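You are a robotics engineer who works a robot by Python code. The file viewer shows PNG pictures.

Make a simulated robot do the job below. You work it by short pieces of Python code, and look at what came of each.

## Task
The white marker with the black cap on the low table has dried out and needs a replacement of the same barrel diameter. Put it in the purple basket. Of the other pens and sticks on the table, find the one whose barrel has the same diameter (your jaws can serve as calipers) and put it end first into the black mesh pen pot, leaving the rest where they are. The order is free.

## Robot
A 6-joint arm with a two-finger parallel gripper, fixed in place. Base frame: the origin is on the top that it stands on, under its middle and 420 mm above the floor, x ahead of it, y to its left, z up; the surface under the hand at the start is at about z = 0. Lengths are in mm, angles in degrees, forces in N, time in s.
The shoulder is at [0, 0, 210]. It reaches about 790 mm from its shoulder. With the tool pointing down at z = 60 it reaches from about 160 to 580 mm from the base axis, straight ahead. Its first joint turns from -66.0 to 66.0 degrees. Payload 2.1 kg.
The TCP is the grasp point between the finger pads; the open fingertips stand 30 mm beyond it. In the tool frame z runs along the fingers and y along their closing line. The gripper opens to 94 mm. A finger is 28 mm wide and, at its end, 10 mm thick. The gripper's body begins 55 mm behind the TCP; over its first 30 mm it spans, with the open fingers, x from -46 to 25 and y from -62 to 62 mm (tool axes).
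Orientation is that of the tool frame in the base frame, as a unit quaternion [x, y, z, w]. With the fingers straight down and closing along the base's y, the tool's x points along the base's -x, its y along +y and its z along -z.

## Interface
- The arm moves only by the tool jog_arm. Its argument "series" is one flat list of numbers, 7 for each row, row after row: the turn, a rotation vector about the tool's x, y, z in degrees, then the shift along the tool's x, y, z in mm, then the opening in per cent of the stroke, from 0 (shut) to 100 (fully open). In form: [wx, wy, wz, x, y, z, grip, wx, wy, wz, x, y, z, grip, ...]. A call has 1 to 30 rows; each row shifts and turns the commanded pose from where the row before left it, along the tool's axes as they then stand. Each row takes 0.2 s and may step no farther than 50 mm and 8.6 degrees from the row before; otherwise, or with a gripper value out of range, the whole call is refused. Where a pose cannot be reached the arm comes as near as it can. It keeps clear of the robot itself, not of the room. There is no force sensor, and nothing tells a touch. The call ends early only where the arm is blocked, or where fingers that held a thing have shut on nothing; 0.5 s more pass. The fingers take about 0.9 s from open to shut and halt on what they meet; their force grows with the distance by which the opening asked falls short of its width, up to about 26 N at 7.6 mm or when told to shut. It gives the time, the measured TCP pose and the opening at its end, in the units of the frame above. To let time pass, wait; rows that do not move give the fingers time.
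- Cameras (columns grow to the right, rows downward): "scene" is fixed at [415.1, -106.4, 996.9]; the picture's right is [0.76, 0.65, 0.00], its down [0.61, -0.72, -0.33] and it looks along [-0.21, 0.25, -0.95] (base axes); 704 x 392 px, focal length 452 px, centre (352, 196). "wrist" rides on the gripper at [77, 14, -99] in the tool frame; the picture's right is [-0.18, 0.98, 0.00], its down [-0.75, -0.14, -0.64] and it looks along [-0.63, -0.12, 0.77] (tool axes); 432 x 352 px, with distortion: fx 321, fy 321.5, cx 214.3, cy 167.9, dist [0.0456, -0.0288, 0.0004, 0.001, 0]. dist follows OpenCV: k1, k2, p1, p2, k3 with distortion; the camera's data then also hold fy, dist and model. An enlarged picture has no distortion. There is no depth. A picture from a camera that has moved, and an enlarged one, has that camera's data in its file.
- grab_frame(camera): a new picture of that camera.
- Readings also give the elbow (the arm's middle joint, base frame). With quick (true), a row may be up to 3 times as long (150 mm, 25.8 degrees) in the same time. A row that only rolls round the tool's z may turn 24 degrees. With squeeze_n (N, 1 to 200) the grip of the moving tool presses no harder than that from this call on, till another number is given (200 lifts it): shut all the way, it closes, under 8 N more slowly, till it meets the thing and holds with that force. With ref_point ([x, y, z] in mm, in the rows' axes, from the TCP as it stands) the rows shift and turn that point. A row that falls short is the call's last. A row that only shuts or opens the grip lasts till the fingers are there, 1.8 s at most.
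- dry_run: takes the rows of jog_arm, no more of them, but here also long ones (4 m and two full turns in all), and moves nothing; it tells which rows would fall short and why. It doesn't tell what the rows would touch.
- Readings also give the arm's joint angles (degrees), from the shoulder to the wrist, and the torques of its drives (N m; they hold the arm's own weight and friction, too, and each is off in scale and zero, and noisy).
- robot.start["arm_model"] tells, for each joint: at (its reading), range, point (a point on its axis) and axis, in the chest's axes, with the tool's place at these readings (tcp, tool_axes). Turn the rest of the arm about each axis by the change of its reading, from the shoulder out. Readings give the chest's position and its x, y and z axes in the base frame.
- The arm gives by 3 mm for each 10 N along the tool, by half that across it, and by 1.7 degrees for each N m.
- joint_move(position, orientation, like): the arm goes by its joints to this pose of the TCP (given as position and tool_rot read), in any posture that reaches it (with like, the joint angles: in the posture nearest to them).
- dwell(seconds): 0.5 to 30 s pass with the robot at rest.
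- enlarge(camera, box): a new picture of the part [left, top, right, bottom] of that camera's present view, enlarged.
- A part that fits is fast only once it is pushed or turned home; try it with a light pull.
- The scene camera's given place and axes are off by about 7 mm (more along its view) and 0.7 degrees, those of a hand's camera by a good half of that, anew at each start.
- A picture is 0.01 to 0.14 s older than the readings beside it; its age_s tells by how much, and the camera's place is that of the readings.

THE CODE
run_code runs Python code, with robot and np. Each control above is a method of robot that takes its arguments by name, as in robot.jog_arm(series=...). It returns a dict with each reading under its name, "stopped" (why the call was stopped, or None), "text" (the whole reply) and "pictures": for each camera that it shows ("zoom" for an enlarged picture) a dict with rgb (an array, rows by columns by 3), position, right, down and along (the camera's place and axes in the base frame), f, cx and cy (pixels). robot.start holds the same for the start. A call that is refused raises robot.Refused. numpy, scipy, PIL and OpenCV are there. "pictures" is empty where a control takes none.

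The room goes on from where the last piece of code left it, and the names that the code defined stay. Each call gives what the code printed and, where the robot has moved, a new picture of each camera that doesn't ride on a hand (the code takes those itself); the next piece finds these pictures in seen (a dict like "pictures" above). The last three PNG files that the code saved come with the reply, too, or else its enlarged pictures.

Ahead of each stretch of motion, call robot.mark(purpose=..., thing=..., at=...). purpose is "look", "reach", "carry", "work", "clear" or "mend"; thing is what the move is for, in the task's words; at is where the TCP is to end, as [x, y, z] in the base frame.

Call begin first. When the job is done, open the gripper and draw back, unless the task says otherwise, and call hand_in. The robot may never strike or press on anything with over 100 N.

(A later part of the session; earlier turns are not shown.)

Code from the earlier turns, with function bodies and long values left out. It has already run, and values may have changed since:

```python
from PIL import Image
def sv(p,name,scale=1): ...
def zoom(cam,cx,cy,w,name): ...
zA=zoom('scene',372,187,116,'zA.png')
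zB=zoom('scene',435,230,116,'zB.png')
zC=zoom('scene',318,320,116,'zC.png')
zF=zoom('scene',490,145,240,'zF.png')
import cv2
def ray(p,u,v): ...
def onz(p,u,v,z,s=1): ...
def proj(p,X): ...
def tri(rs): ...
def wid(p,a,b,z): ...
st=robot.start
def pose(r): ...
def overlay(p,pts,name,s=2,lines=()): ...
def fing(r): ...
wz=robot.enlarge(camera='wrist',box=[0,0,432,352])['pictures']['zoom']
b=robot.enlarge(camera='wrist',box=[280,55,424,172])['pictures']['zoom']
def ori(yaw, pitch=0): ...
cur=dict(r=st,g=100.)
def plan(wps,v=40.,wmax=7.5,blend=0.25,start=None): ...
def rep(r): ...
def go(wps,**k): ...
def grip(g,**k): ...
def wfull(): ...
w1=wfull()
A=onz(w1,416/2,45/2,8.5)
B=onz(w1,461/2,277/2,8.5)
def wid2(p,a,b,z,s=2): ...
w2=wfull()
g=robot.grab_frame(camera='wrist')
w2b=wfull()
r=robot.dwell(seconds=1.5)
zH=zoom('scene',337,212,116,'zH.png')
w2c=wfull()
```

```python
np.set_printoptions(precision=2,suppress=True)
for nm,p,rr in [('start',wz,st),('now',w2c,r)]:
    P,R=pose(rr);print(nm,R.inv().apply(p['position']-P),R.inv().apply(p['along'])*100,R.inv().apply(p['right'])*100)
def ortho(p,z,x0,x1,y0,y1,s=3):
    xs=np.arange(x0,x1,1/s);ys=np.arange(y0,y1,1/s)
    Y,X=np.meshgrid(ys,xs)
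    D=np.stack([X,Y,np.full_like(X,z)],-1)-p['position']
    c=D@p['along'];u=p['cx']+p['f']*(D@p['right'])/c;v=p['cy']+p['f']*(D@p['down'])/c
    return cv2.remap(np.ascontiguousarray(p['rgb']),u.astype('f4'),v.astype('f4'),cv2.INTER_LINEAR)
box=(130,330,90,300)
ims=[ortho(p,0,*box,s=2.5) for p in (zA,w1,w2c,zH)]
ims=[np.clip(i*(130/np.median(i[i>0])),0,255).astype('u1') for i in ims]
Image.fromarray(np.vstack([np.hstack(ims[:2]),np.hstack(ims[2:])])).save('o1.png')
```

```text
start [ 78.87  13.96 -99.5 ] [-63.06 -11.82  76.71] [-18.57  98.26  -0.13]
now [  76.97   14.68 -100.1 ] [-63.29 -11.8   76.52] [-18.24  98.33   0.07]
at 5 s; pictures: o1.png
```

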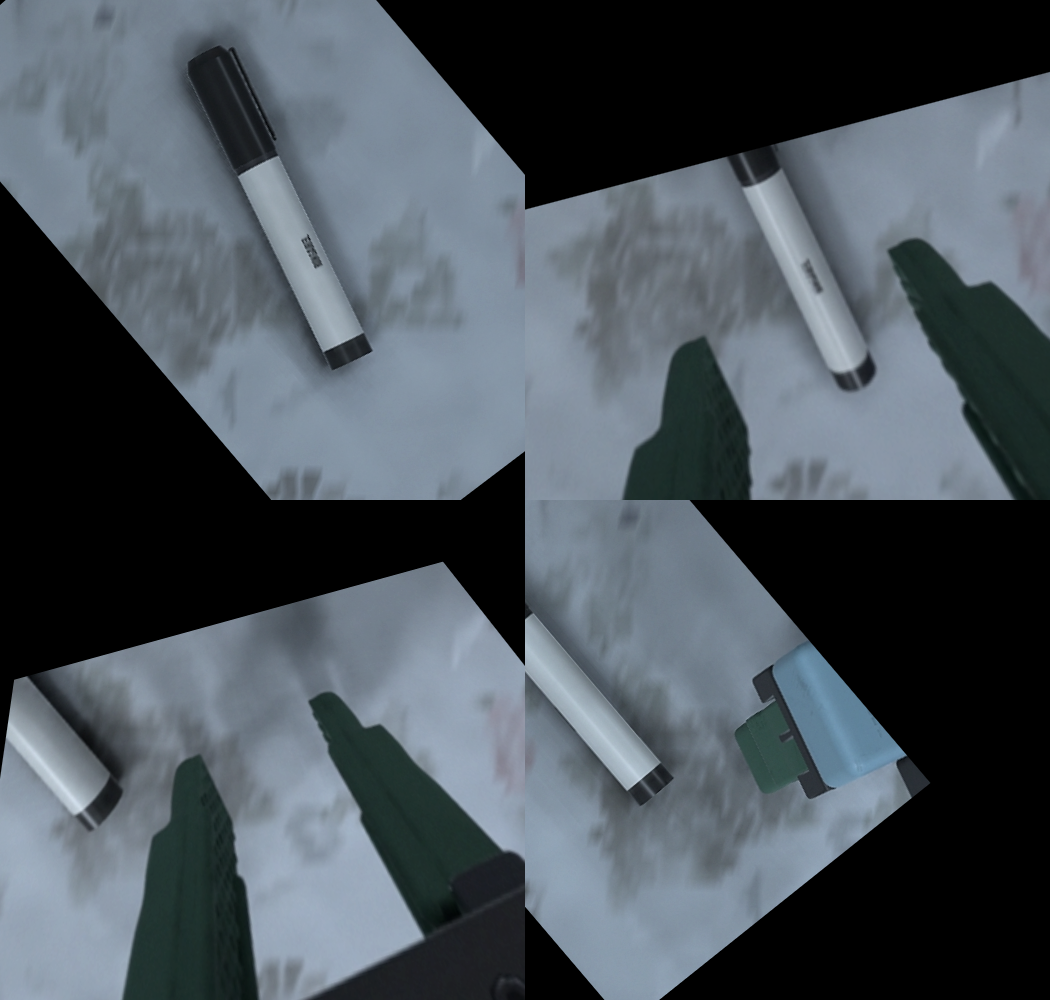

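```python
off=np.array([-3,-9,0])
Ps=[onz(zH,*q,8.5,1.5)+off for q in [(255,317),(454,317),(765,317),(798,317)]];print(Ps,np.degrees(np.arctan2(*(Ps[2]-Ps[1])[1::-1])))
B2=onz(w2c,(131+186)/2,(243+203)/2,8.5,2);A2=onz(w2c,(0+76)/2,(105+58)/2,8.5,2);print(A2,B2,np.degrees(np.arctan2(*(B2-A2)[1::-1])))
u=np.array([np.cos(np.radians(40.4)),np.sin(np.radians(40.4)),0])
G=B2-54*u;print(G)
wp=[([216,186,72],ori(28),55),([G[0],G[1],72],ori(40.4),70)]
print(robot.dry_run(series=plan(wp+[([G[0],G[1],33],ori(40.4),70)])[0])['text'])
for P,R,g in plan(wp,v=30,blend=0.15)[1]: print(P,g)
```

```text
[array([142.19,  43.41,   8.5 ]), array([180.12,  75.71,   8.5 ]), array([239.4 , 126.19,   8.5 ]), array([245.69, 131.55,   8.5 ])] 40.41299408218981
[213.44 105.78   8.5 ] [241.87 130.64   8.5 ] 41.17304351150873
[200.75  95.64   8.5 ]
every row is in reach
[219.3  190.68  57.48] 47.84904907119436
[214.4  175.48  71.01] 56.62471376715156
[210.1  151.03  72.  ] 60.804490714916696
[205.85 125.86  72.  ] 64.98426766268183
[202.24 104.45  72.  ] 68.5370780682822
[200.75  95.64  72.  ] 70.0
at 5 s; pictures: scene
```

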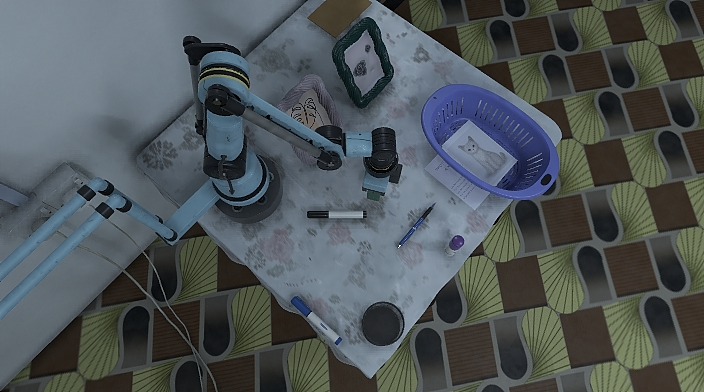

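```python
robot.mark(purpose='mend',thing='white marker with the black cap',at=[202,96,33])
r=go([([216,186,72],ori(28),55),([202,96,70],ori(40.6),68)],v=30,blend=0.15)
w4=wfull();overlay(w4,[A2,B2,G],'o0.png',2,fing(r))
```

```text
t 7.1 P [203.8  96.2  71.2] z [0.003, -0.003, -1.0] y [-0.651, 0.759, -0.004] grip 62.9 stopped None 
 q [-25.4, -8.2, 0.0, 139.9, -0.3, 90.0, -15.3] tq [-0.6, -3.09, 0.4, -5.07, -0.15, 0.1, 0.05]
at 7 s; pictures: scene, o0.png
```

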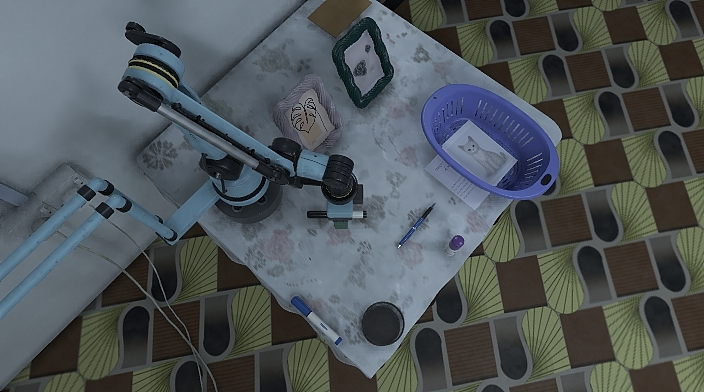

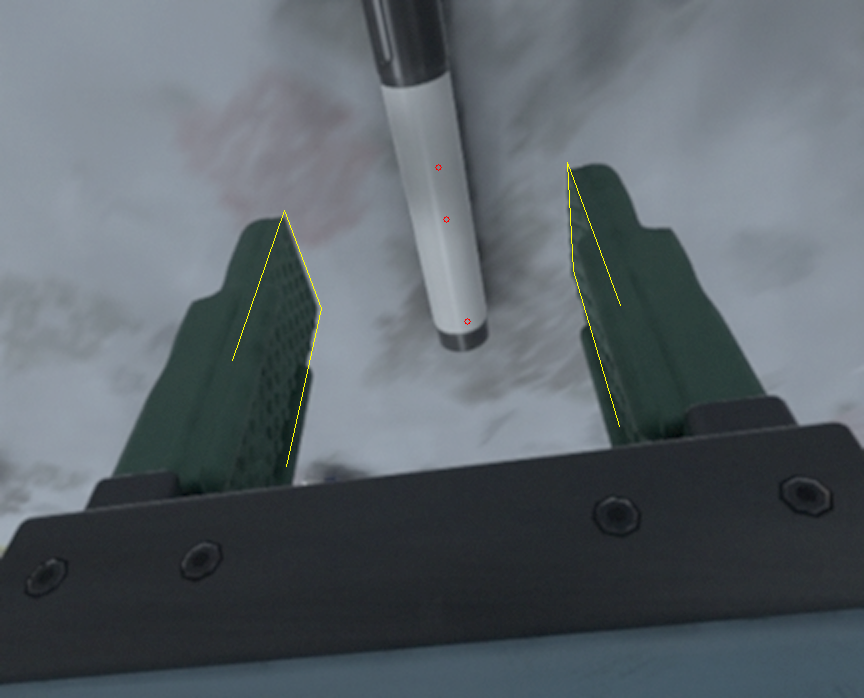

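```python
A=onz(w4,(381+450)/2,(85+70)/2,8.5,2);B=onz(w4,(437+487)/2,(329+319)/2,8.5,2);print(A,B,np.degrees(np.arctan2(*(B-A)[1::-1])))
print(wid2(w4,(381,85),(450,70),8.5))
u=(B-A)/np.linalg.norm(B-A);G=A+u*((pose(r)[0]-A)@u);print(G)
robot.mark(purpose='reach',thing='white marker with the black cap',at=[float(G[0]),float(G[1]),33])
r=go([([G[0],G[1],33.5],ori(40.6),60)],v=15)
w5=wfull();overlay(w5,[A,B],'o0.png',2,fing(r))
if r['stopped'] is None:
    r=grip(0,squeeze_n=15)
    w6=wfull();overlay(w6,[A,B],'o1.png',2,fing(r))
```

```text
[183.43  79.15   8.5 ] [243.79 130.2    8.5 ] 40.218083933491314
17.255197054504062
[203.71  96.31   8.5 ]
t 8.4 P [203.2  95.5  33.6] z [-0.001, 0.004, -1.0] y [-0.653, 0.758, 0.004] grip 56.4 stopped None 
 q [-25.3, 5.8, 0.0, 156.5, 0.1, 90.1, -15.4] tq [-0.29, -4.94, 0.36, -4.14, -0.07, 0.07, 0.01]
t 10.6 P [203.2  96.3  32.4] z [0.0, 0.0, -1.0] y [-0.653, 0.758, 0.0] grip 15.6 stopped None 
 q [-25.3, 6.1, 0.0, 156.8, 0.1, 90.1, -15.4] tq [-0.19, -4.39, 0.41, -3.7, -0.08, 0.03, 0.01]
at 11 s; pictures: scene, o0.png, o1.png
```

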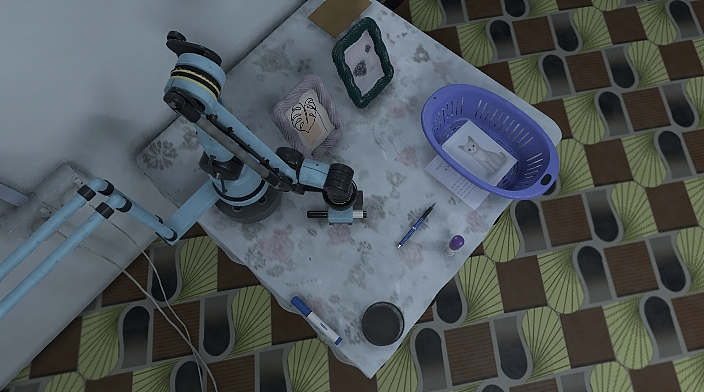

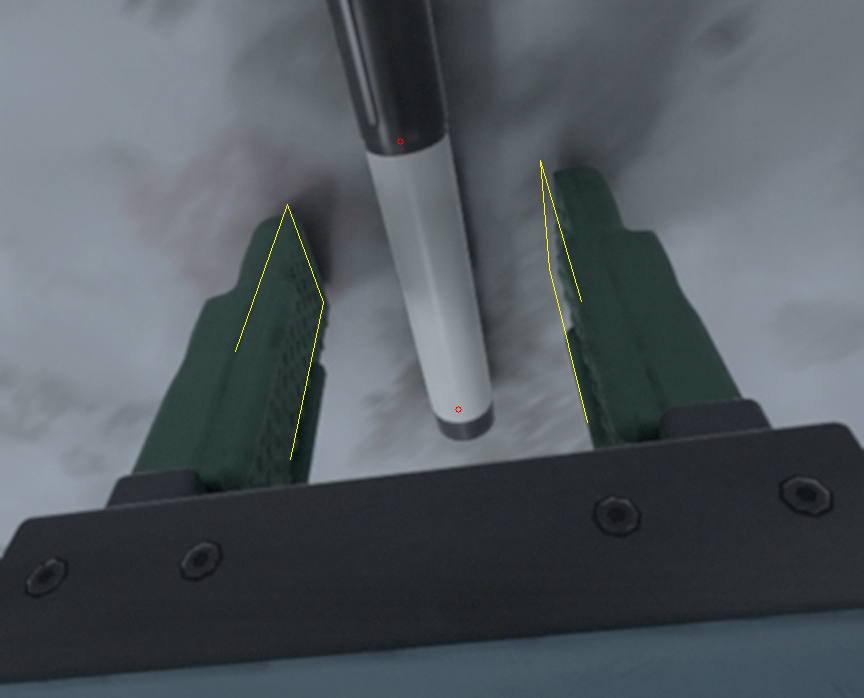

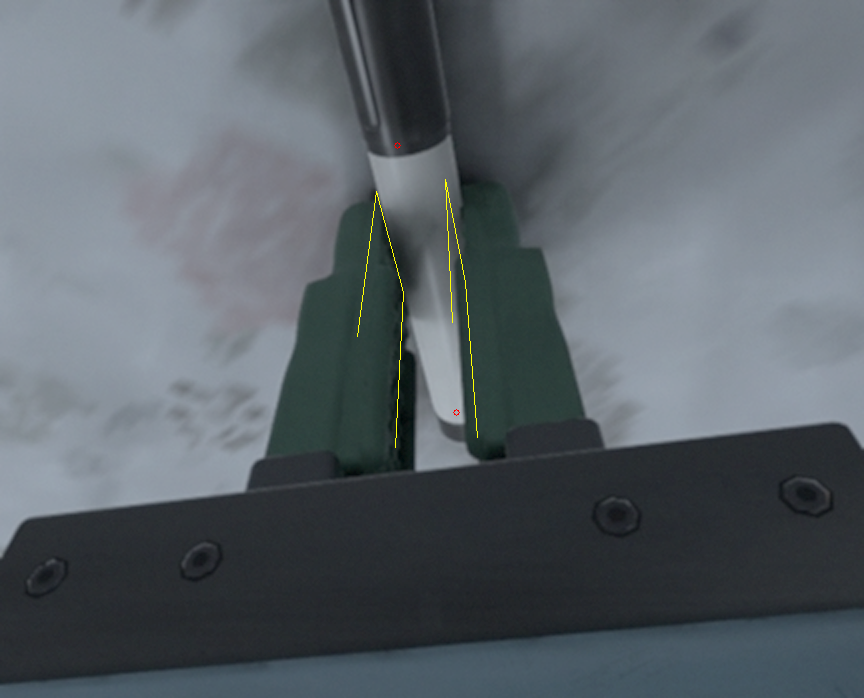

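```python
rimpx=[(224,170),(232,220),(255,275),(300,335),(370,402),(440,458),(520,500),(600,528),(680,535),(760,505),(815,440),(833,380),(815,305),(750,210),(670,135),(570,70),(470,35),(380,25),(300,50),(245,105),(224,170)]
Ls=[[onz(zF,*q,z,1.5)+off for q in rimpx] for z in (80,100,120)]
overlay(wz,[onz(zF,*q,5,1.5)+off for q in [(437,183),(650,362),(313,300),(240,400)]],'o0.png',2,Ls)
print([onz(zF,*q,5,1.5)+off for q in [(437,183),(650,362),(313,300)]])
print(np.array(Ls[1]))
```

```text
[array([281.76, 483.2 ,   5.  ]), array([433.21, 469.14,   5.  ]), array([272.06, 380.43,   5.  ])]
[[207.66 361.88 100.  ]
 [227.99 342.04 100.  ]
 [255.31 325.21 100.  ]
 [291.95 313.59 100.  ]
 [339.28 307.12 100.  ]
 [382.19 305.43 100.  ]
 [423.84 312.7  100.  ]
 [460.94 325.72 100.  ]
 [491.86 347.44 100.  ]
 [512.59 384.94 100.  ]
 [514.73 430.48 100.  ]
 [504.55 463.08 100.  ]
 [476.27 491.82 100.  ]
 [423.15 515.58 100.  ]
 [368.74 525.44 100.  ]
 [308.28 523.94 100.  ]
 [256.83 507.55 100.  ]
 [217.63 482.07 100.  ]
 [194.9  443.02 100.  ]
 [192.94 398.67 100.  ]
 [207.66 361.88 100.  ]]
at 11 s; pictures: o0.png
```

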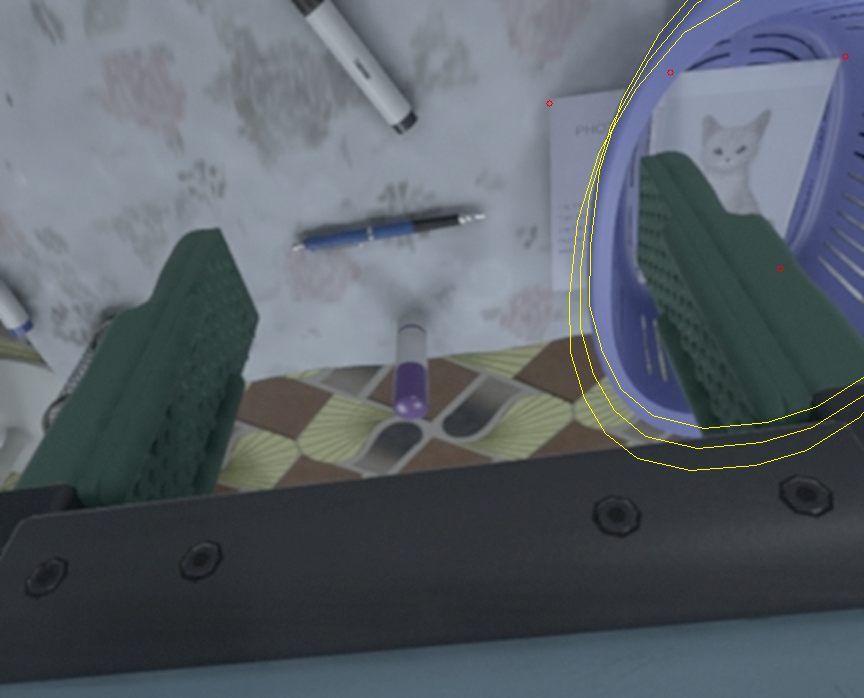

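```python
wp=[([208,106,90],ori(38),0),([255,230,172],ori(25),0),([318,365,172],ori(12),0),([346,418,150],ori(8),0),([346,418,110],ori(8),0)]
rows,out=plan(wp)
for P,R,g in out: print(P)
d=robot.dry_run(series=plan(wp+[([346,418,36],ori(8),0)])[0])['text'];print(d)
if 'every row' in d:
    robot.mark(purpose='carry',thing='white marker to the purple basket',at=[346,418,40])
    r=go(wp)
    w7=wfull();overlay(w7,[[346,418,5]],'o0.png',2,fing(r))
```

```text
[204.84  99.61  52.03]
[210.56 113.25  86.19]
[220.44 138.81 111.7 ]
[232.48 170.58 132.7 ]
[244.56 202.38 153.55]
[258.17 235.58 167.76]
[274.08 270.88 172.  ]
[290.97 307.08 172.  ]
[307.89 343.13 171.34]
[325.07 377.95 165.12]
[339.5  405.7  148.22]
[346.   418.   123.98]
[346. 418. 110.]
every row is in reach
t 13.7 P [346.3 417.8 110.4] z [0.0, -0.002, -1.0] y [-0.14, 0.99, -0.002] grip 15.6 stopped None 
 q [-50.4, 52.9, 0.0, 102.6, -0.1, 90.0, 42.3] tq [-0.1, -14.5, 0.45, -7.13, -0.05, 0.09, -0.02]
at 14 s; pictures: scene, o0.png
```

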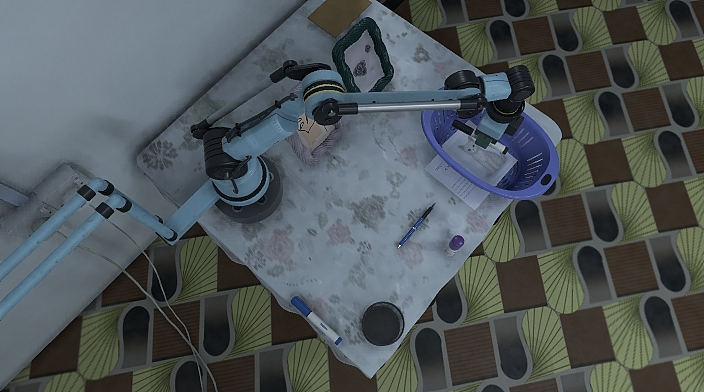

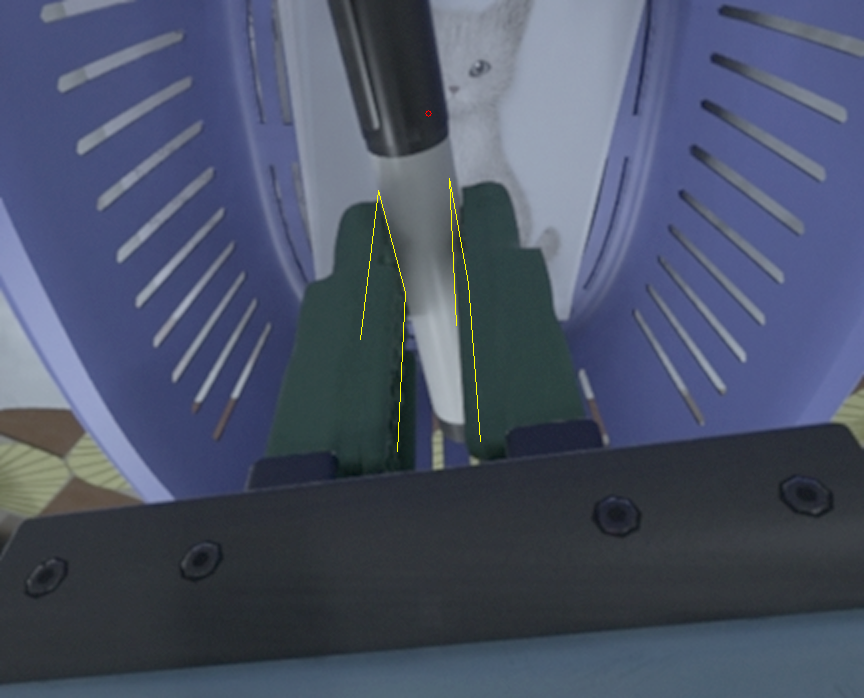

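```python
def sray(p,u,v):
    o,d=ray(p,u/1.5,v/1.5);return o+off,d
print('eye',tri([sray(zF,455,298),ray(w7,240,34)]),tri([ray(b,547/2,122/2),ray(w7,240,34)]))
print('nose',tri([sray(zF,456,315),ray(w7,453/2,89/2)]),tri([ray(b,507/2,154/2),ray(w7,453/2,89/2)]))
print('corner',tri([sray(zF,650,362),ray(w7,284,159)]))
for z in (0,5,10,15): print(z,np.linalg.norm(onz(zF,455,298,z,1.5)-onz(zF,650,362,z,1.5)),np.linalg.norm(onz(w7,480,68,z,2)-onz(w7,568,318,z,2)))
```

```text
eye (array([331.74, 433.77,   3.9 ]), [1.7, 1.7]) (array([338.04, 435.26,  -9.01]), [0.8, 0.8])
nose (array([337.94, 425.5 ,   4.  ]), [1.5, 1.5]) (array([343.68, 426.4 ,  -7.37]), [0.5, 0.5])
corner (array([433.46, 470.78,   3.29]), [0.6, 0.6])
0 109.73594522453557 108.6189749452378
5 109.18555930205324 106.01669955124548
10 108.63517337957086 103.41442415725321
15 108.08478745708852 100.81214876326096
at 14 s; pictures: none, as the robot has not moved
```

```python
robot.mark(purpose='carry',thing='white marker to the purple basket',at=[350,421,38.5])
r=go([([350,421,38.5],ori(6),0)],v=25)
if r['stopped'] is None:
    robot.mark(purpose='clear',thing='white marker in the purple basket',at=[350,421,38.5])
    r=grip(42)
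w8=wfull();overlay(w8,[],'o0.png',2)
# plan the blue marker
Pb=[onz(zC,*q,8.5,1.5) for q in [(297,97),(454,242),(701,474),(728,498)]];print(Pb)
print('wrist says blue tail',onz(wz,20/2,332/2,8.5), 'pen back',onz(wz,292/2,248/2,4.6),onz(zB,190,455,4.6,1.5))
```

```text
t 15.2 P [349.4 421.6  37.9] z [-0.004, 0.004, -1.0] y [-0.102, 0.995, 0.004] grip 15.6 stopped None 
 q [-50.3, 60.7, 0.0, 113.2, 0.4, 89.9, 44.3] tq [-0.33, -14.54, 0.39, -6.57, -0.05, 0.06, 0.01]
t 16.0 P [349.4 421.6  37.8] z [-0.004, 0.004, -1.0] y [-0.102, 0.995, 0.004] grip 39.9 stopped None 
 q [-50.3, 60.7, 0.0, 113.2, 0.4, 89.9, 44.3] tq [-0.21, -14.81, 0.44, -6.54, -0.04, 0.01, 0.01]
[array([ 247.83, -106.34,    8.5 ]), array([ 298.23, -106.94,    8.5 ]), array([ 375.85, -108.5 ,    8.5 ]), array([ 383.97, -108.44,    8.5 ])]
wrist says blue tail [ 383.3  -122.12    8.5 ] pen back [350.07 115.88   4.6 ] [350.5  127.38   4.6 ]
at 16 s; pictures: scene, o0.png
```

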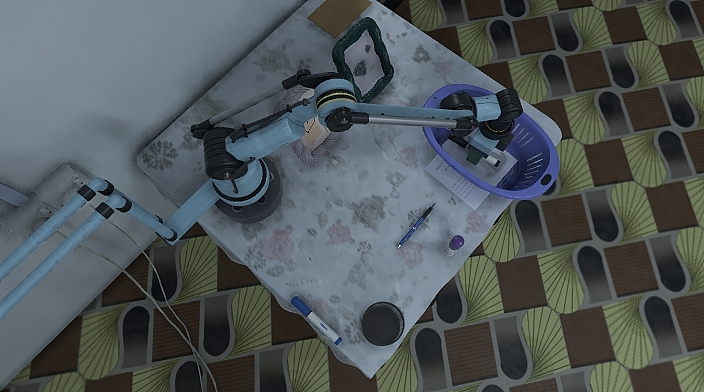

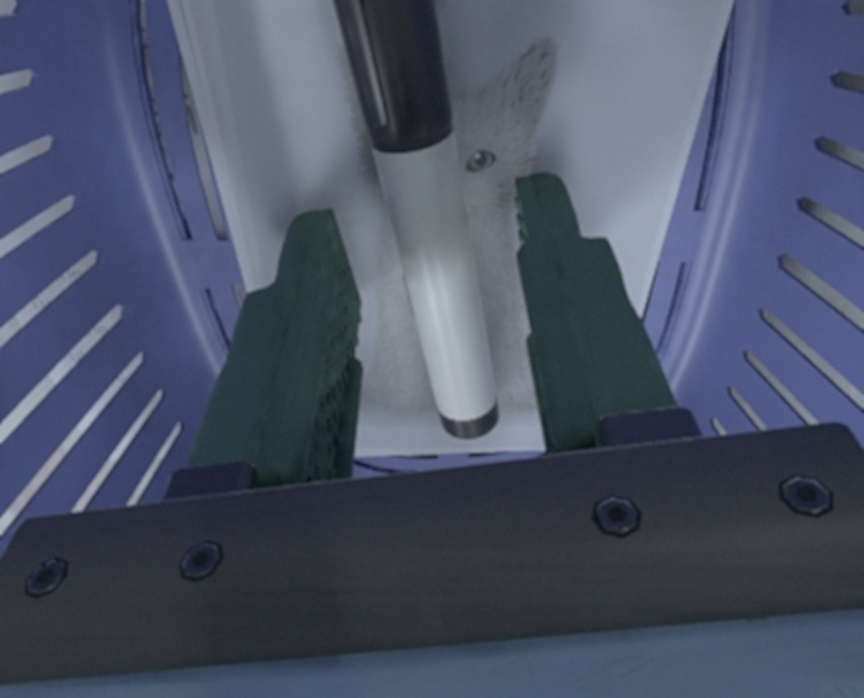

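```python
P,R=pose(st);X=onz(wz,22,521,P[2]+55,2);print('rail end in tool',R.inv().apply(X-P))
wp=[([349,415,135],ori(6),42),([335,340,180],ori(5),46),([335,-40,180],ori(0),55),([346,-118,160],ori(-1.2),55),([346,-118,140],ori(-1.2),55)]
rows,out=plan(wp,v=44)
for P,R,g in out: print(P)
d=robot.dry_run(series=rows)['text'];print(d)
if 'every row' in d:
    robot.mark(purpose='reach',thing='marker with the blue cap (same barrel diameter)',at=[347,-118,33])
    r=go(wp,v=44)
    w9=wfull()
    circ=lambda c,R_,z:[[c[0]+R_*np.cos(t),c[1]+R_*np.sin(t),z] for t in np.linspace(0,2*np.pi,40)]
    overlay(w9,[[295,-116.5,8.5],[373,-118,8.5]],'o0.png',2,[circ((425,-38),41,0),circ((425,-38),41,100)])
```

```text
rail end in tool [ 22.84 -45.72 -55.  ]
[349.31 420.16  59.  ]
[349.01 416.62 100.99]
[346.45 401.66 135.8 ]
[340.96 371.47 160.86]
[336.43 333.36 175.4 ]
[335.   292.24 180.  ]
[335.   249.74 180.  ]
[335.   207.24 180.  ]
[335.   164.74 180.  ]
[335.   122.24 180.  ]
[335.    79.74 180.  ]
[335.    37.24 180.  ]
[335.09  -5.24 179.83]
[337.13 -47.13 176.12]
[341.64 -87.07 166.7 ]
[ 345.76 -116.31  153.55]
[ 346. -118.  140.]
every row is in reach
t 19.9 P [ 346.1 -116.8  139.7] z [0.0, 0.002, -1.0] y [0.024, 1.0, 0.002] grip 51.7 stopped None 
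 q [18.8, 10.6, 0.0, 118.6, 0.0, 90.0, -17.4] tq [-0.62, -8.41, 0.5, -6.57, -0.14, -0.06, 0.06]
at 20 s; pictures: scene, o0.png
```

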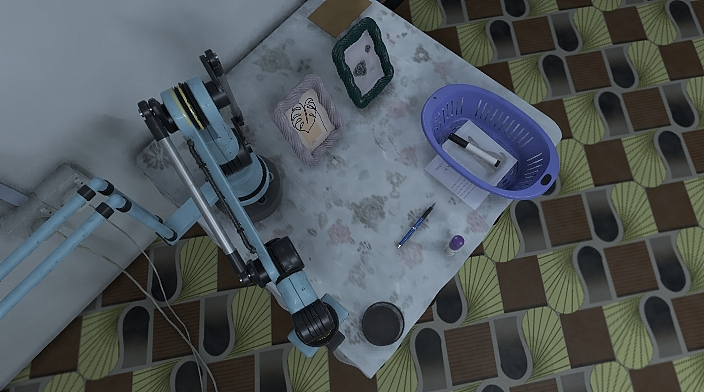

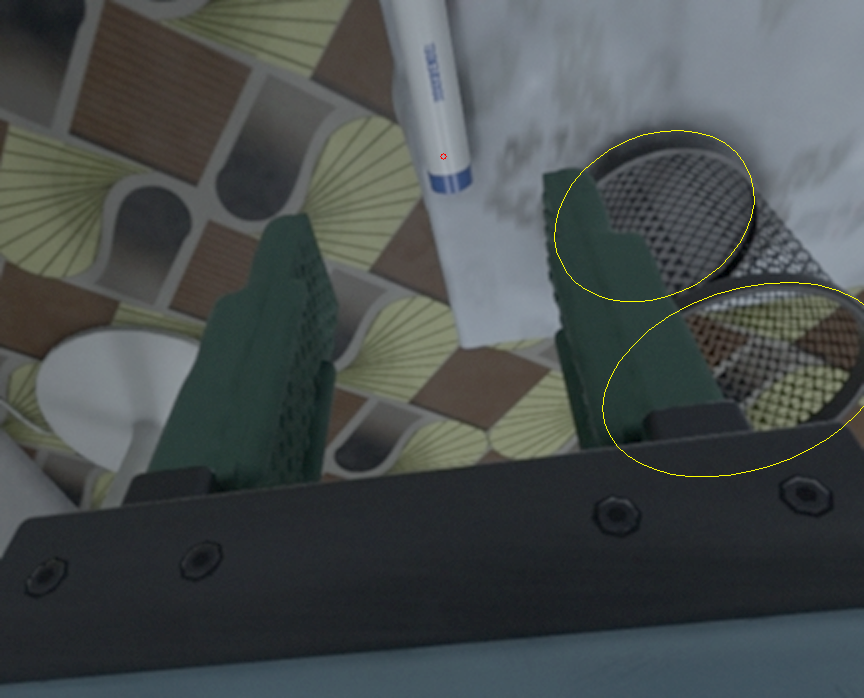

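```python
print('stand',onz(w9,125,395,-400,2))
A=onz(w9,(395+444)/2,(8+0)/2,8.5,2);B=onz(w9,(429+470)/2,(172+166)/2,8.5,2);print(A,B,np.degrees(np.arctan2(*(B-A)[1::-1])))
print(wid2(w9,(429,172),(470,166),8.5))
wp_=robot.enlarge(camera='wrist',box=[230,55,432,220])['pictures']['zoom']
overlay(wp_,[],'o0.png',2,[circ((429,-36),41,2),circ((429,-36),41,90)])
wq=robot.enlarge(camera='wrist',box=[150,0,294,117])['pictures']['zoom'];overlay(wq,[A,B],'o1.png',2)
P,R=pose(r);print(R.inv().apply(w9['position']-P),R.inv().apply(wp_['position']-P))
zJ=zoom('scene',345,325,160,'zJ.png')
```

```text
stand [ 813.94 -653.16 -400.  ]
[ 319.97 -115.04    8.5 ] [ 378.89 -116.35    8.5 ] -1.2812478588539473
15.876223008968703
[ 77.56  14.04 -99.27] [ 77.56  14.04 -99.27]
zJ.png {'f': 1990.5, 'cx': 382.8, 'cy': -371.6} (392, 704, 3)
at 20 s; pictures: o0.png, o1.png, zJ.png
```

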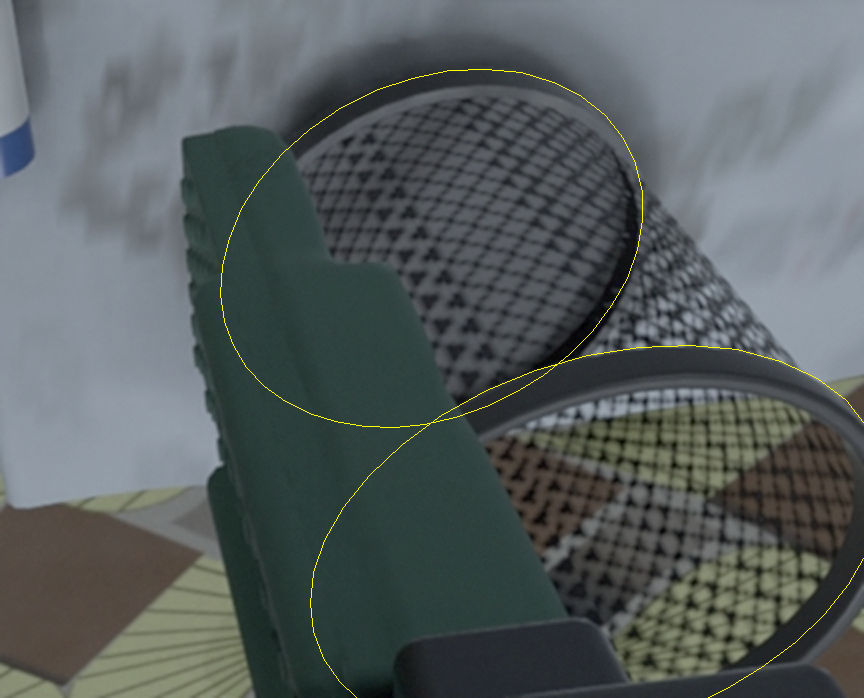

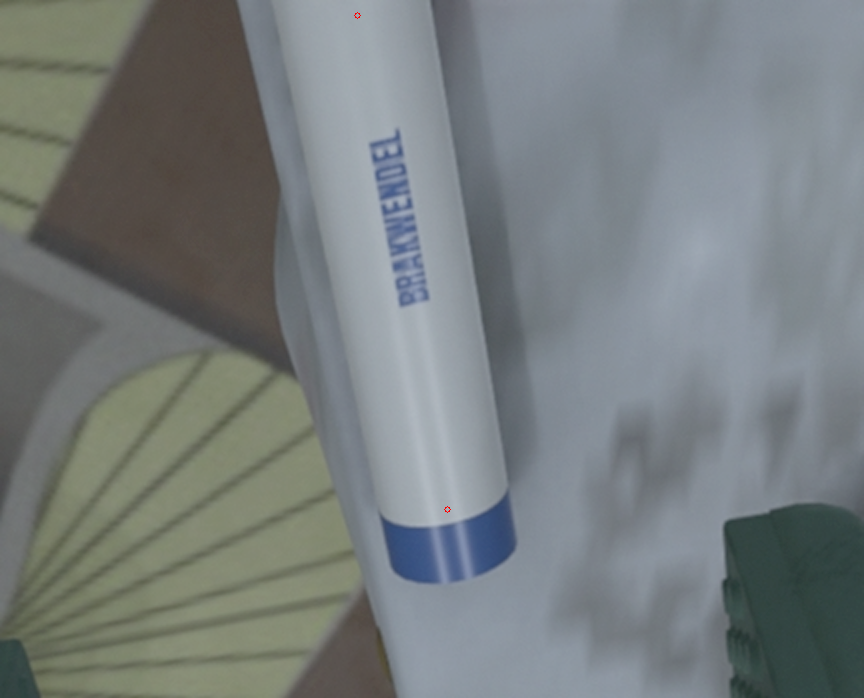

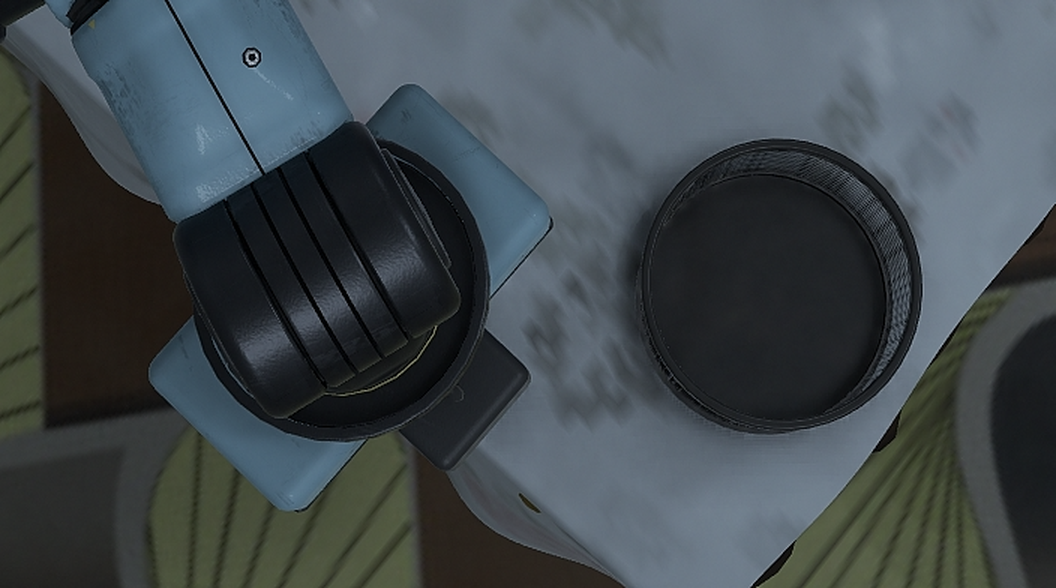

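```python
robot.mark(purpose='reach',thing='marker with the blue cap (same barrel diameter)',at=[359,-116,33])
r=go([([359,-116,68],ori(-1.3),55)],v=22)
w10=wfull();overlay(w10,[A,B],'o0.png',2,fing(r)+[circ((429,-36),41,2)])
```

```text
t 21.4 P [ 359.5 -116.9   69.6] z [0.0, 0.0, -1.0] y [0.024, 1.0, 0.0] grip 51.7 stopped None 
 q [18.1, 23.2, 0.0, 134.2, 0.0, 90.0, -16.8] tq [-0.26, -9.54, 0.46, -5.48, -0.05, -0.02, 0.01]
at 21 s; pictures: scene, o0.png
```

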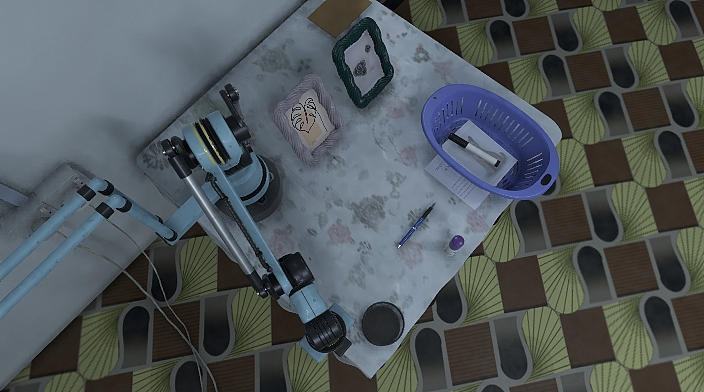

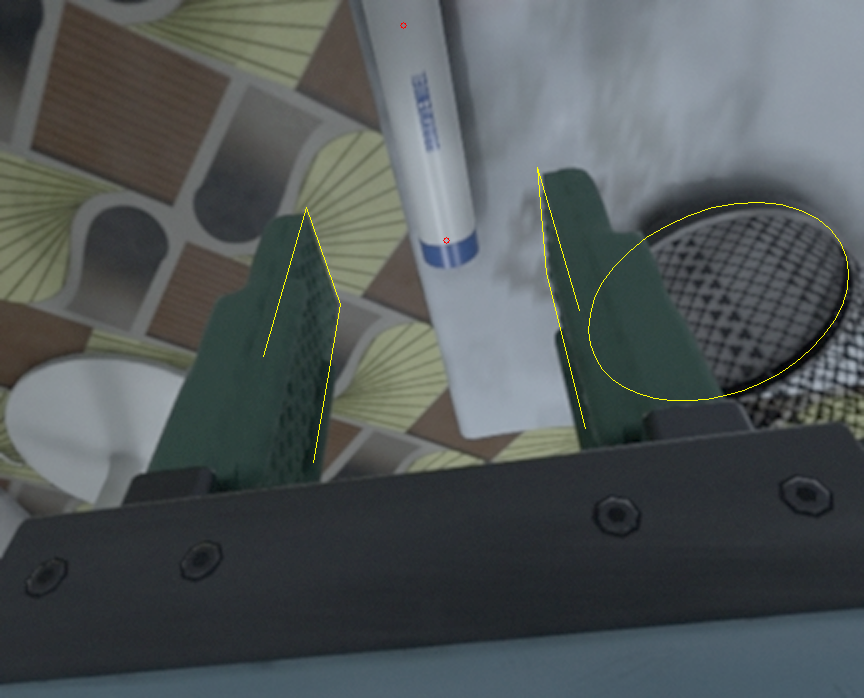

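```python
A=onz(w10,(364+440)/2,(10+0)/2,8.5,2);B=onz(w10,(420+477)/2,(241+231)/2,8.5,2);print(A,B,np.degrees(np.arctan2(*(B-A)[1::-1])))
print(wid2(w10,(420,241),(477,231),8.5))
r=go([([359.5,-116,33.5],ori(-1.3),50)],v=15)
w11=wfull();overlay(w11,[A,B],'o0.png',2,fing(r))
if r['stopped'] is None:
    r=grip(0,squeeze_n=15)
    w12=wfull();overlay(w12,[A,B],'o1.png',2,[circ((429,-36),41,2)])
```

```text
[ 315.9  -114.21    8.5 ] [ 377.95 -115.33    8.5 ] -1.0371698392078568
16.651115470926506
t 23.0 P [ 358.8 -115.9   33.9] z [0.004, -0.006, -1.0] y [0.016, 1.0, -0.006] grip 46.0 stopped None 
 q [18.0, 29.6, 0.0, 142.3, -0.1, 89.7, -17.1] tq [-0.23, -9.16, 0.43, -4.82, -0.06, 0.03, 0.01]
t 24.8 P [ 358.8 -115.9   33.8] z [0.004, -0.006, -1.0] y [0.016, 1.0, -0.006] grip 16.2 stopped None 
 q [18.0, 29.6, 0.0, 142.3, -0.1, 89.7, -17.1] tq [-0.13, -9.42, 0.43, -5.04, -0.06, 0.02, 0.01]
at 25 s; pictures: scene, o0.png, o1.png
```

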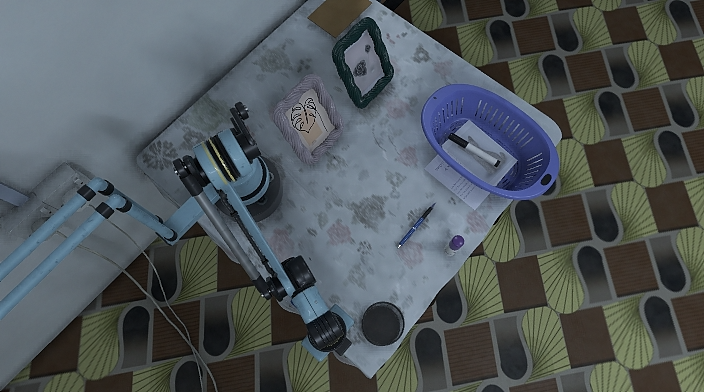

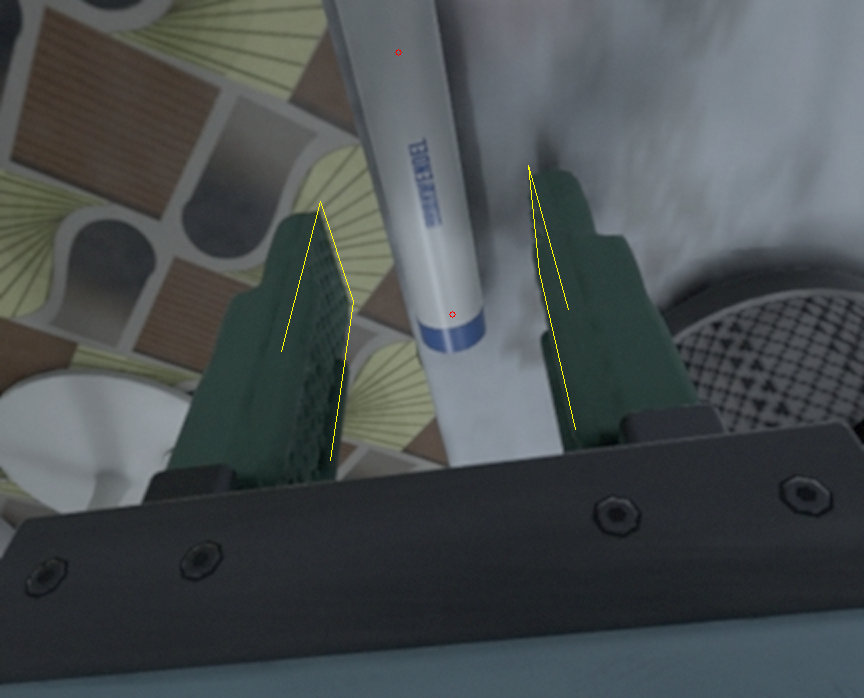

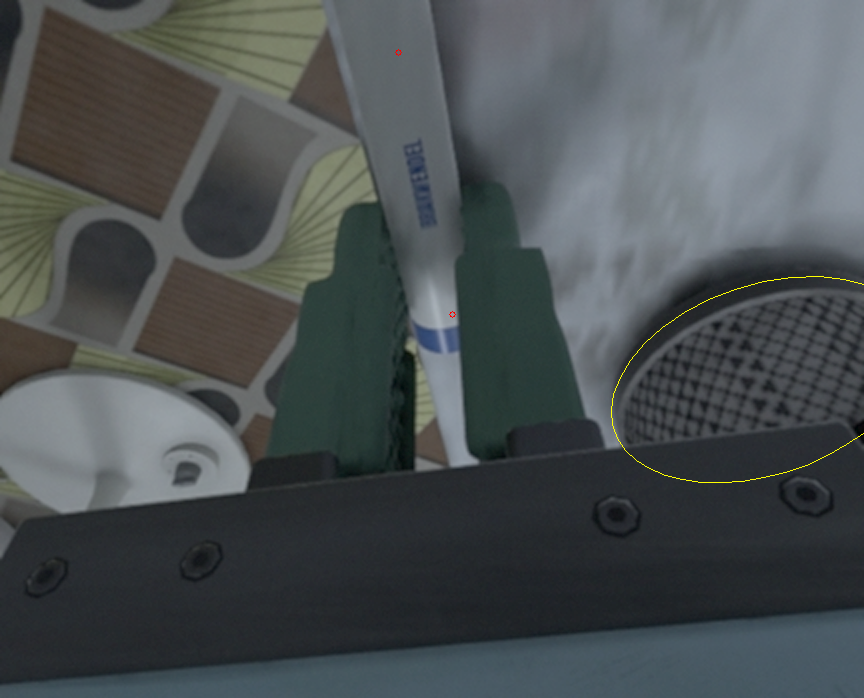

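```python
tipT=np.array([109,0,25.3]);pot=np.array([428.5,-35.5,0])
def at_tip(X,yaw,p):
    R=ori(yaw,p);return (np.array(X,float)-R.apply(tipT),R,0)
yaw=45;e=np.array([np.cos(np.radians(yaw)),np.sin(np.radians(yaw)),0])
pre=at_tip(pot+0*e+[0,0,120],yaw,75);fin=at_tip(pot-16*e+[0,0,8],yaw,75)
wp=[([357,-117,95],ori(-1,0),0),([365,-110,190],ori(14,25),0),([392,-78,240],ori(33,57),0),at_tip(pot-4*e+[0,0,130],yaw,75),pre]
rows,out=plan(wp,v=36,wmax=7)
for P,R,g in out:
    T=P+R.apply(tipT);print(P,T,round(np.linalg.norm((T-pot)[:2])))
print(fin[0]);print(robot.dry_run(series=plan(wp+[fin],v=36,wmax=7)[0])['text'])
```

```text
[ 358.28 -116.22   51.6 ] [ 249.36 -114.54   25.98] 196
[ 357.72 -116.48   85.02] [ 248.75 -114.61   59.67] 196
[ 358.54 -115.66  112.41] [ 251.98 -118.64   78.39] 195
[ 360.39 -114.03  135.26] [ 258.28 -122.96   90.36] 191
[ 362.29 -112.37  157.87] [ 266.09 -126.79  102.56] 186
[ 364.5  -110.29  179.2 ] [ 275.57 -129.68  114.11] 180
[ 368.09 -106.31  194.68] [ 287.36 -128.79  120.53] 169
[ 372.96 -100.57  204.74] [ 301.15 -124.38  122.29] 155
[378.   -94.59 214.07] [ 315.93 -118.84  124.18] 140
[383.04 -88.62 223.41] [ 331.38 -112.41  127.04] 124
[388.21 -82.5  232.58] [ 347.47 -104.93  130.8 ] 107
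[395.69 -73.72 238.68] [365.84 -93.46 132.66] 85
[406.24 -61.41 240.72] [385.98 -75.99 131.64] 59
[417.87 -47.86 241.11] [407.02 -56.48 130.07] 30
[427.63 -36.6  239.46] [424.53 -39.6  127.65] 6
[431.17 -32.83 231.83] [428.5 -35.5 120. ] 0
[419.85 -44.15 119.83]
every row is in reach
at 25 s; pictures: scene
```

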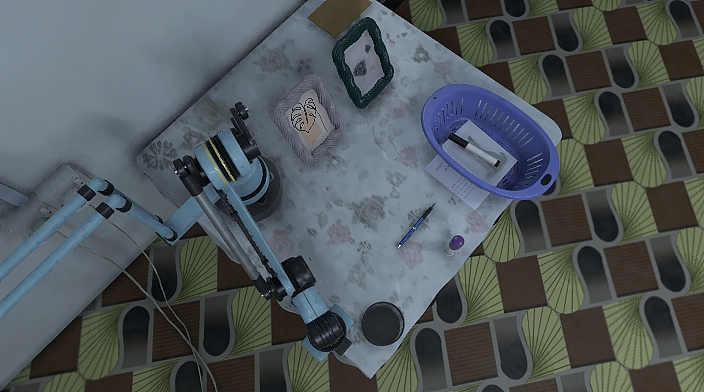

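```python
robot.mark(purpose='carry',thing='marker with the blue cap to the black mesh pen pot',at=[float(x) for x in fin[0]])
r=go(wp,v=36,wmax=7)
w13=wfull();overlay(w13,[],'o0.png',2,[circ((429,-36),41,96)])
P,R=pose(r);print(P+R.apply(tipT))
zK=robot.enlarge(camera='scene',box=[300,280,460,369])['pictures']['zoom']
off2=np.array([1,-8,0])
overlay(zK,[P+R.apply(tipT)-off2,P+R.apply([-27,0,25.3])-off2],'o1.png',1.5,[np.array(circ((429,-36),41,96))-off2])
```

```text
t 28.5 P [432.6 -34.  232. ] z [0.687, 0.68, -0.256] y [-0.702, 0.712, 0.007] grip 16.2 stopped None 
 q [29.4, 13.9, 0.0, 133.1, 74.5, 74.7, -85.5] tq [-0.4, -7.89, 0.39, -5.92, 0.79, -0.13, 0.04]
[429.57 -35.92 120.16]
at 29 s; pictures: scene, o0.png, o1.png
```

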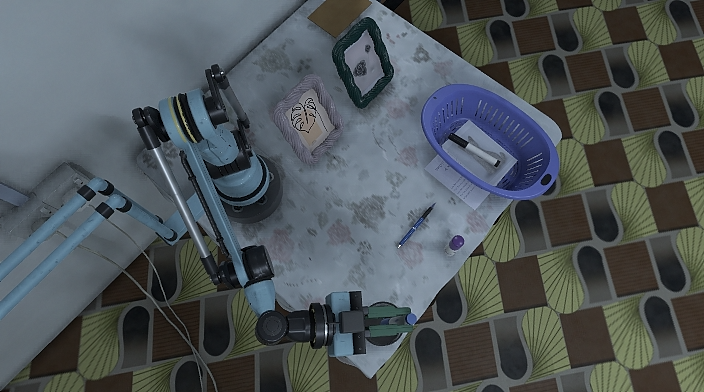

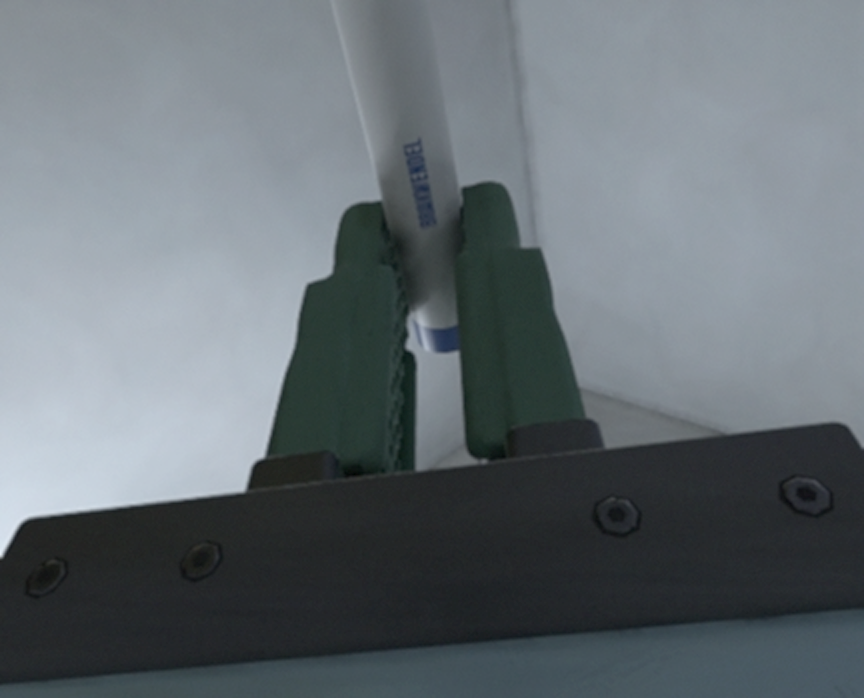

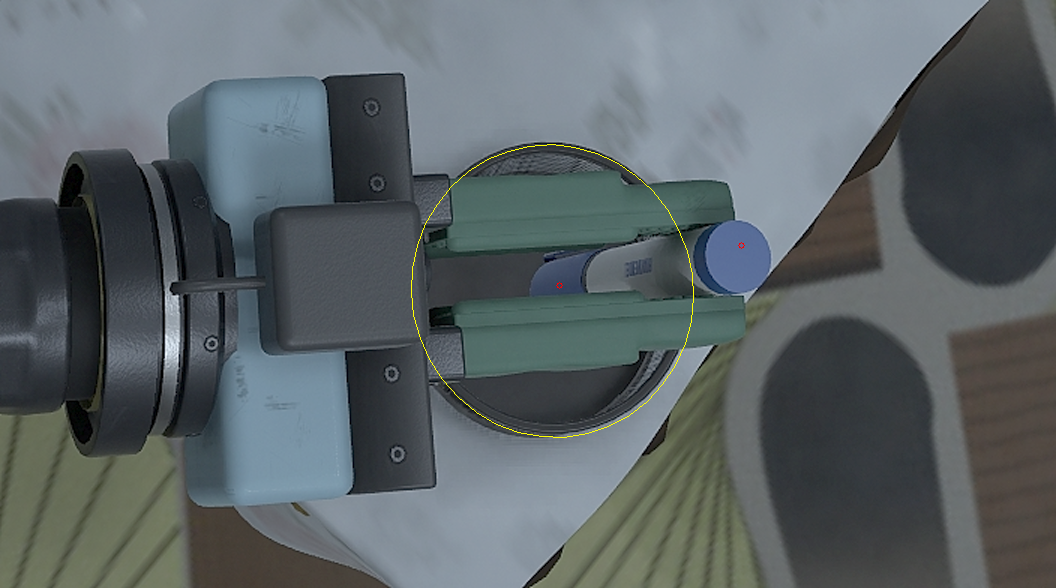

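```python
fin=at_tip(pot-15*e+[0,0,7],yaw,75)
r=go([fin],v=22)
P,R=pose(r);print(P+R.apply(tipT))
w14=wfull();overlay(w14,[],'o0.png',2,[circ((429,-36),41,96)])
zK=robot.enlarge(camera='scene',box=[300,280,460,369])['pictures']['zoom']
overlay(zK,[P+R.apply(tipT)-off2],'o1.png',1.5,[np.array(circ((429,-36),41,96))-off2])
```

```text
t 30.3 P [420. -44. 121.] z [0.682, 0.686, -0.254] y [-0.71, 0.705, -0.002] grip 16.2 stopped None 
 q [31.8, 38.6, 0.0, 160.7, 74.9, 77.4, -86.8] tq [0.4, -7.99, 0.48, -2.99, -0.1, 0.18, 0.01]
[417.85 -46.47   9.15]
at 30 s; pictures: scene, o0.png, o1.png
```

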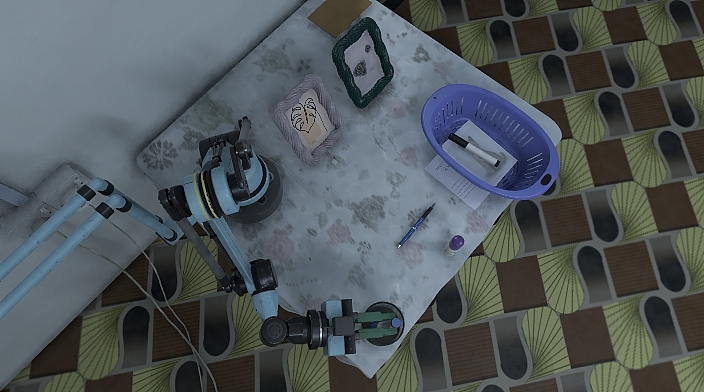

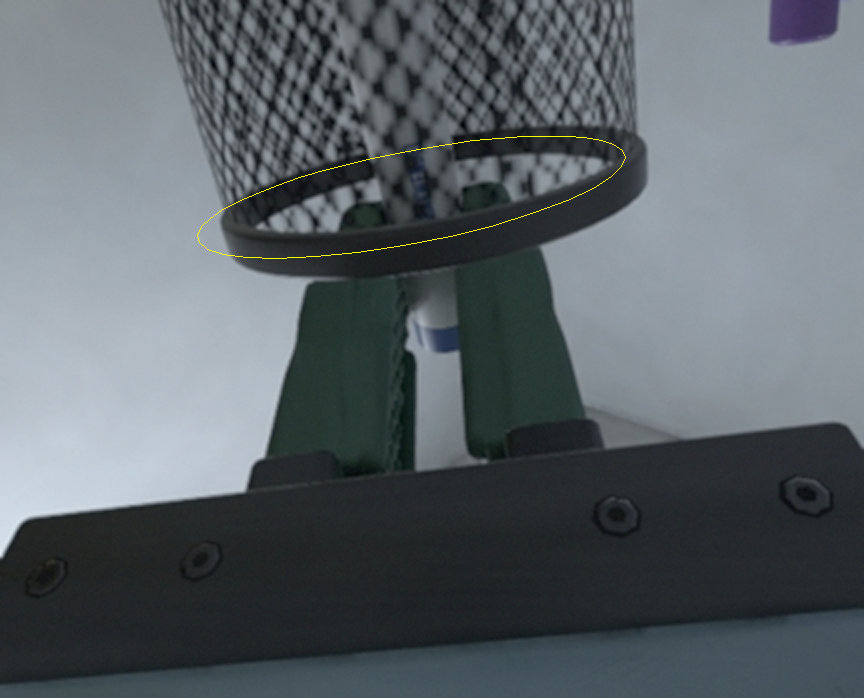

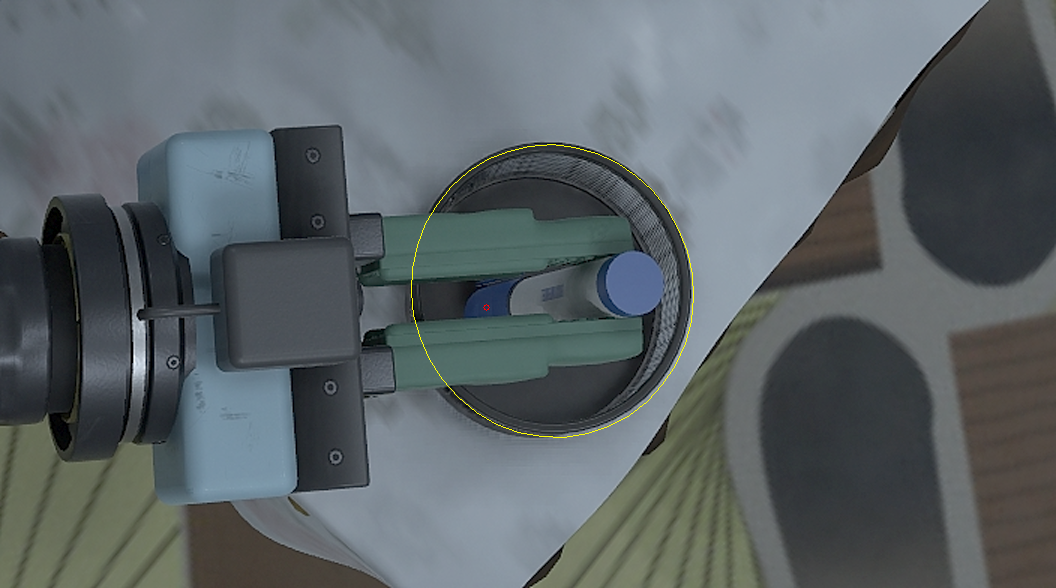

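```python
P,R=pose(r);end=P-75*e+[0,0,105]
robot.mark(purpose='clear',thing='marker with the blue cap in the black mesh pen pot',at=[float(x) for x in end])
r=grip(31)
w15=wfull();overlay(w15,[],'o0.png',2)
zK=robot.enlarge(camera='scene',box=[300,280,460,369])['pictures']['zoom']
overlay(zK,[],'o1.png',1.5,[np.array(circ((429,-36),41,96))-off2])
```

```text
t 31.2 P [421.5 -45.5 119.1] z [0.682, 0.683, -0.261] y [-0.708, 0.706, -0.003] grip 28.7 stopped None 
 q [31.8, 38.5, 0.0, 160.6, 74.5, 77.4, -86.7] tq [-0.12, -8.88, 0.41, -3.51, 0.8, -0.02, 0.03]
at 31 s; pictures: scene, o0.png, o1.png
```

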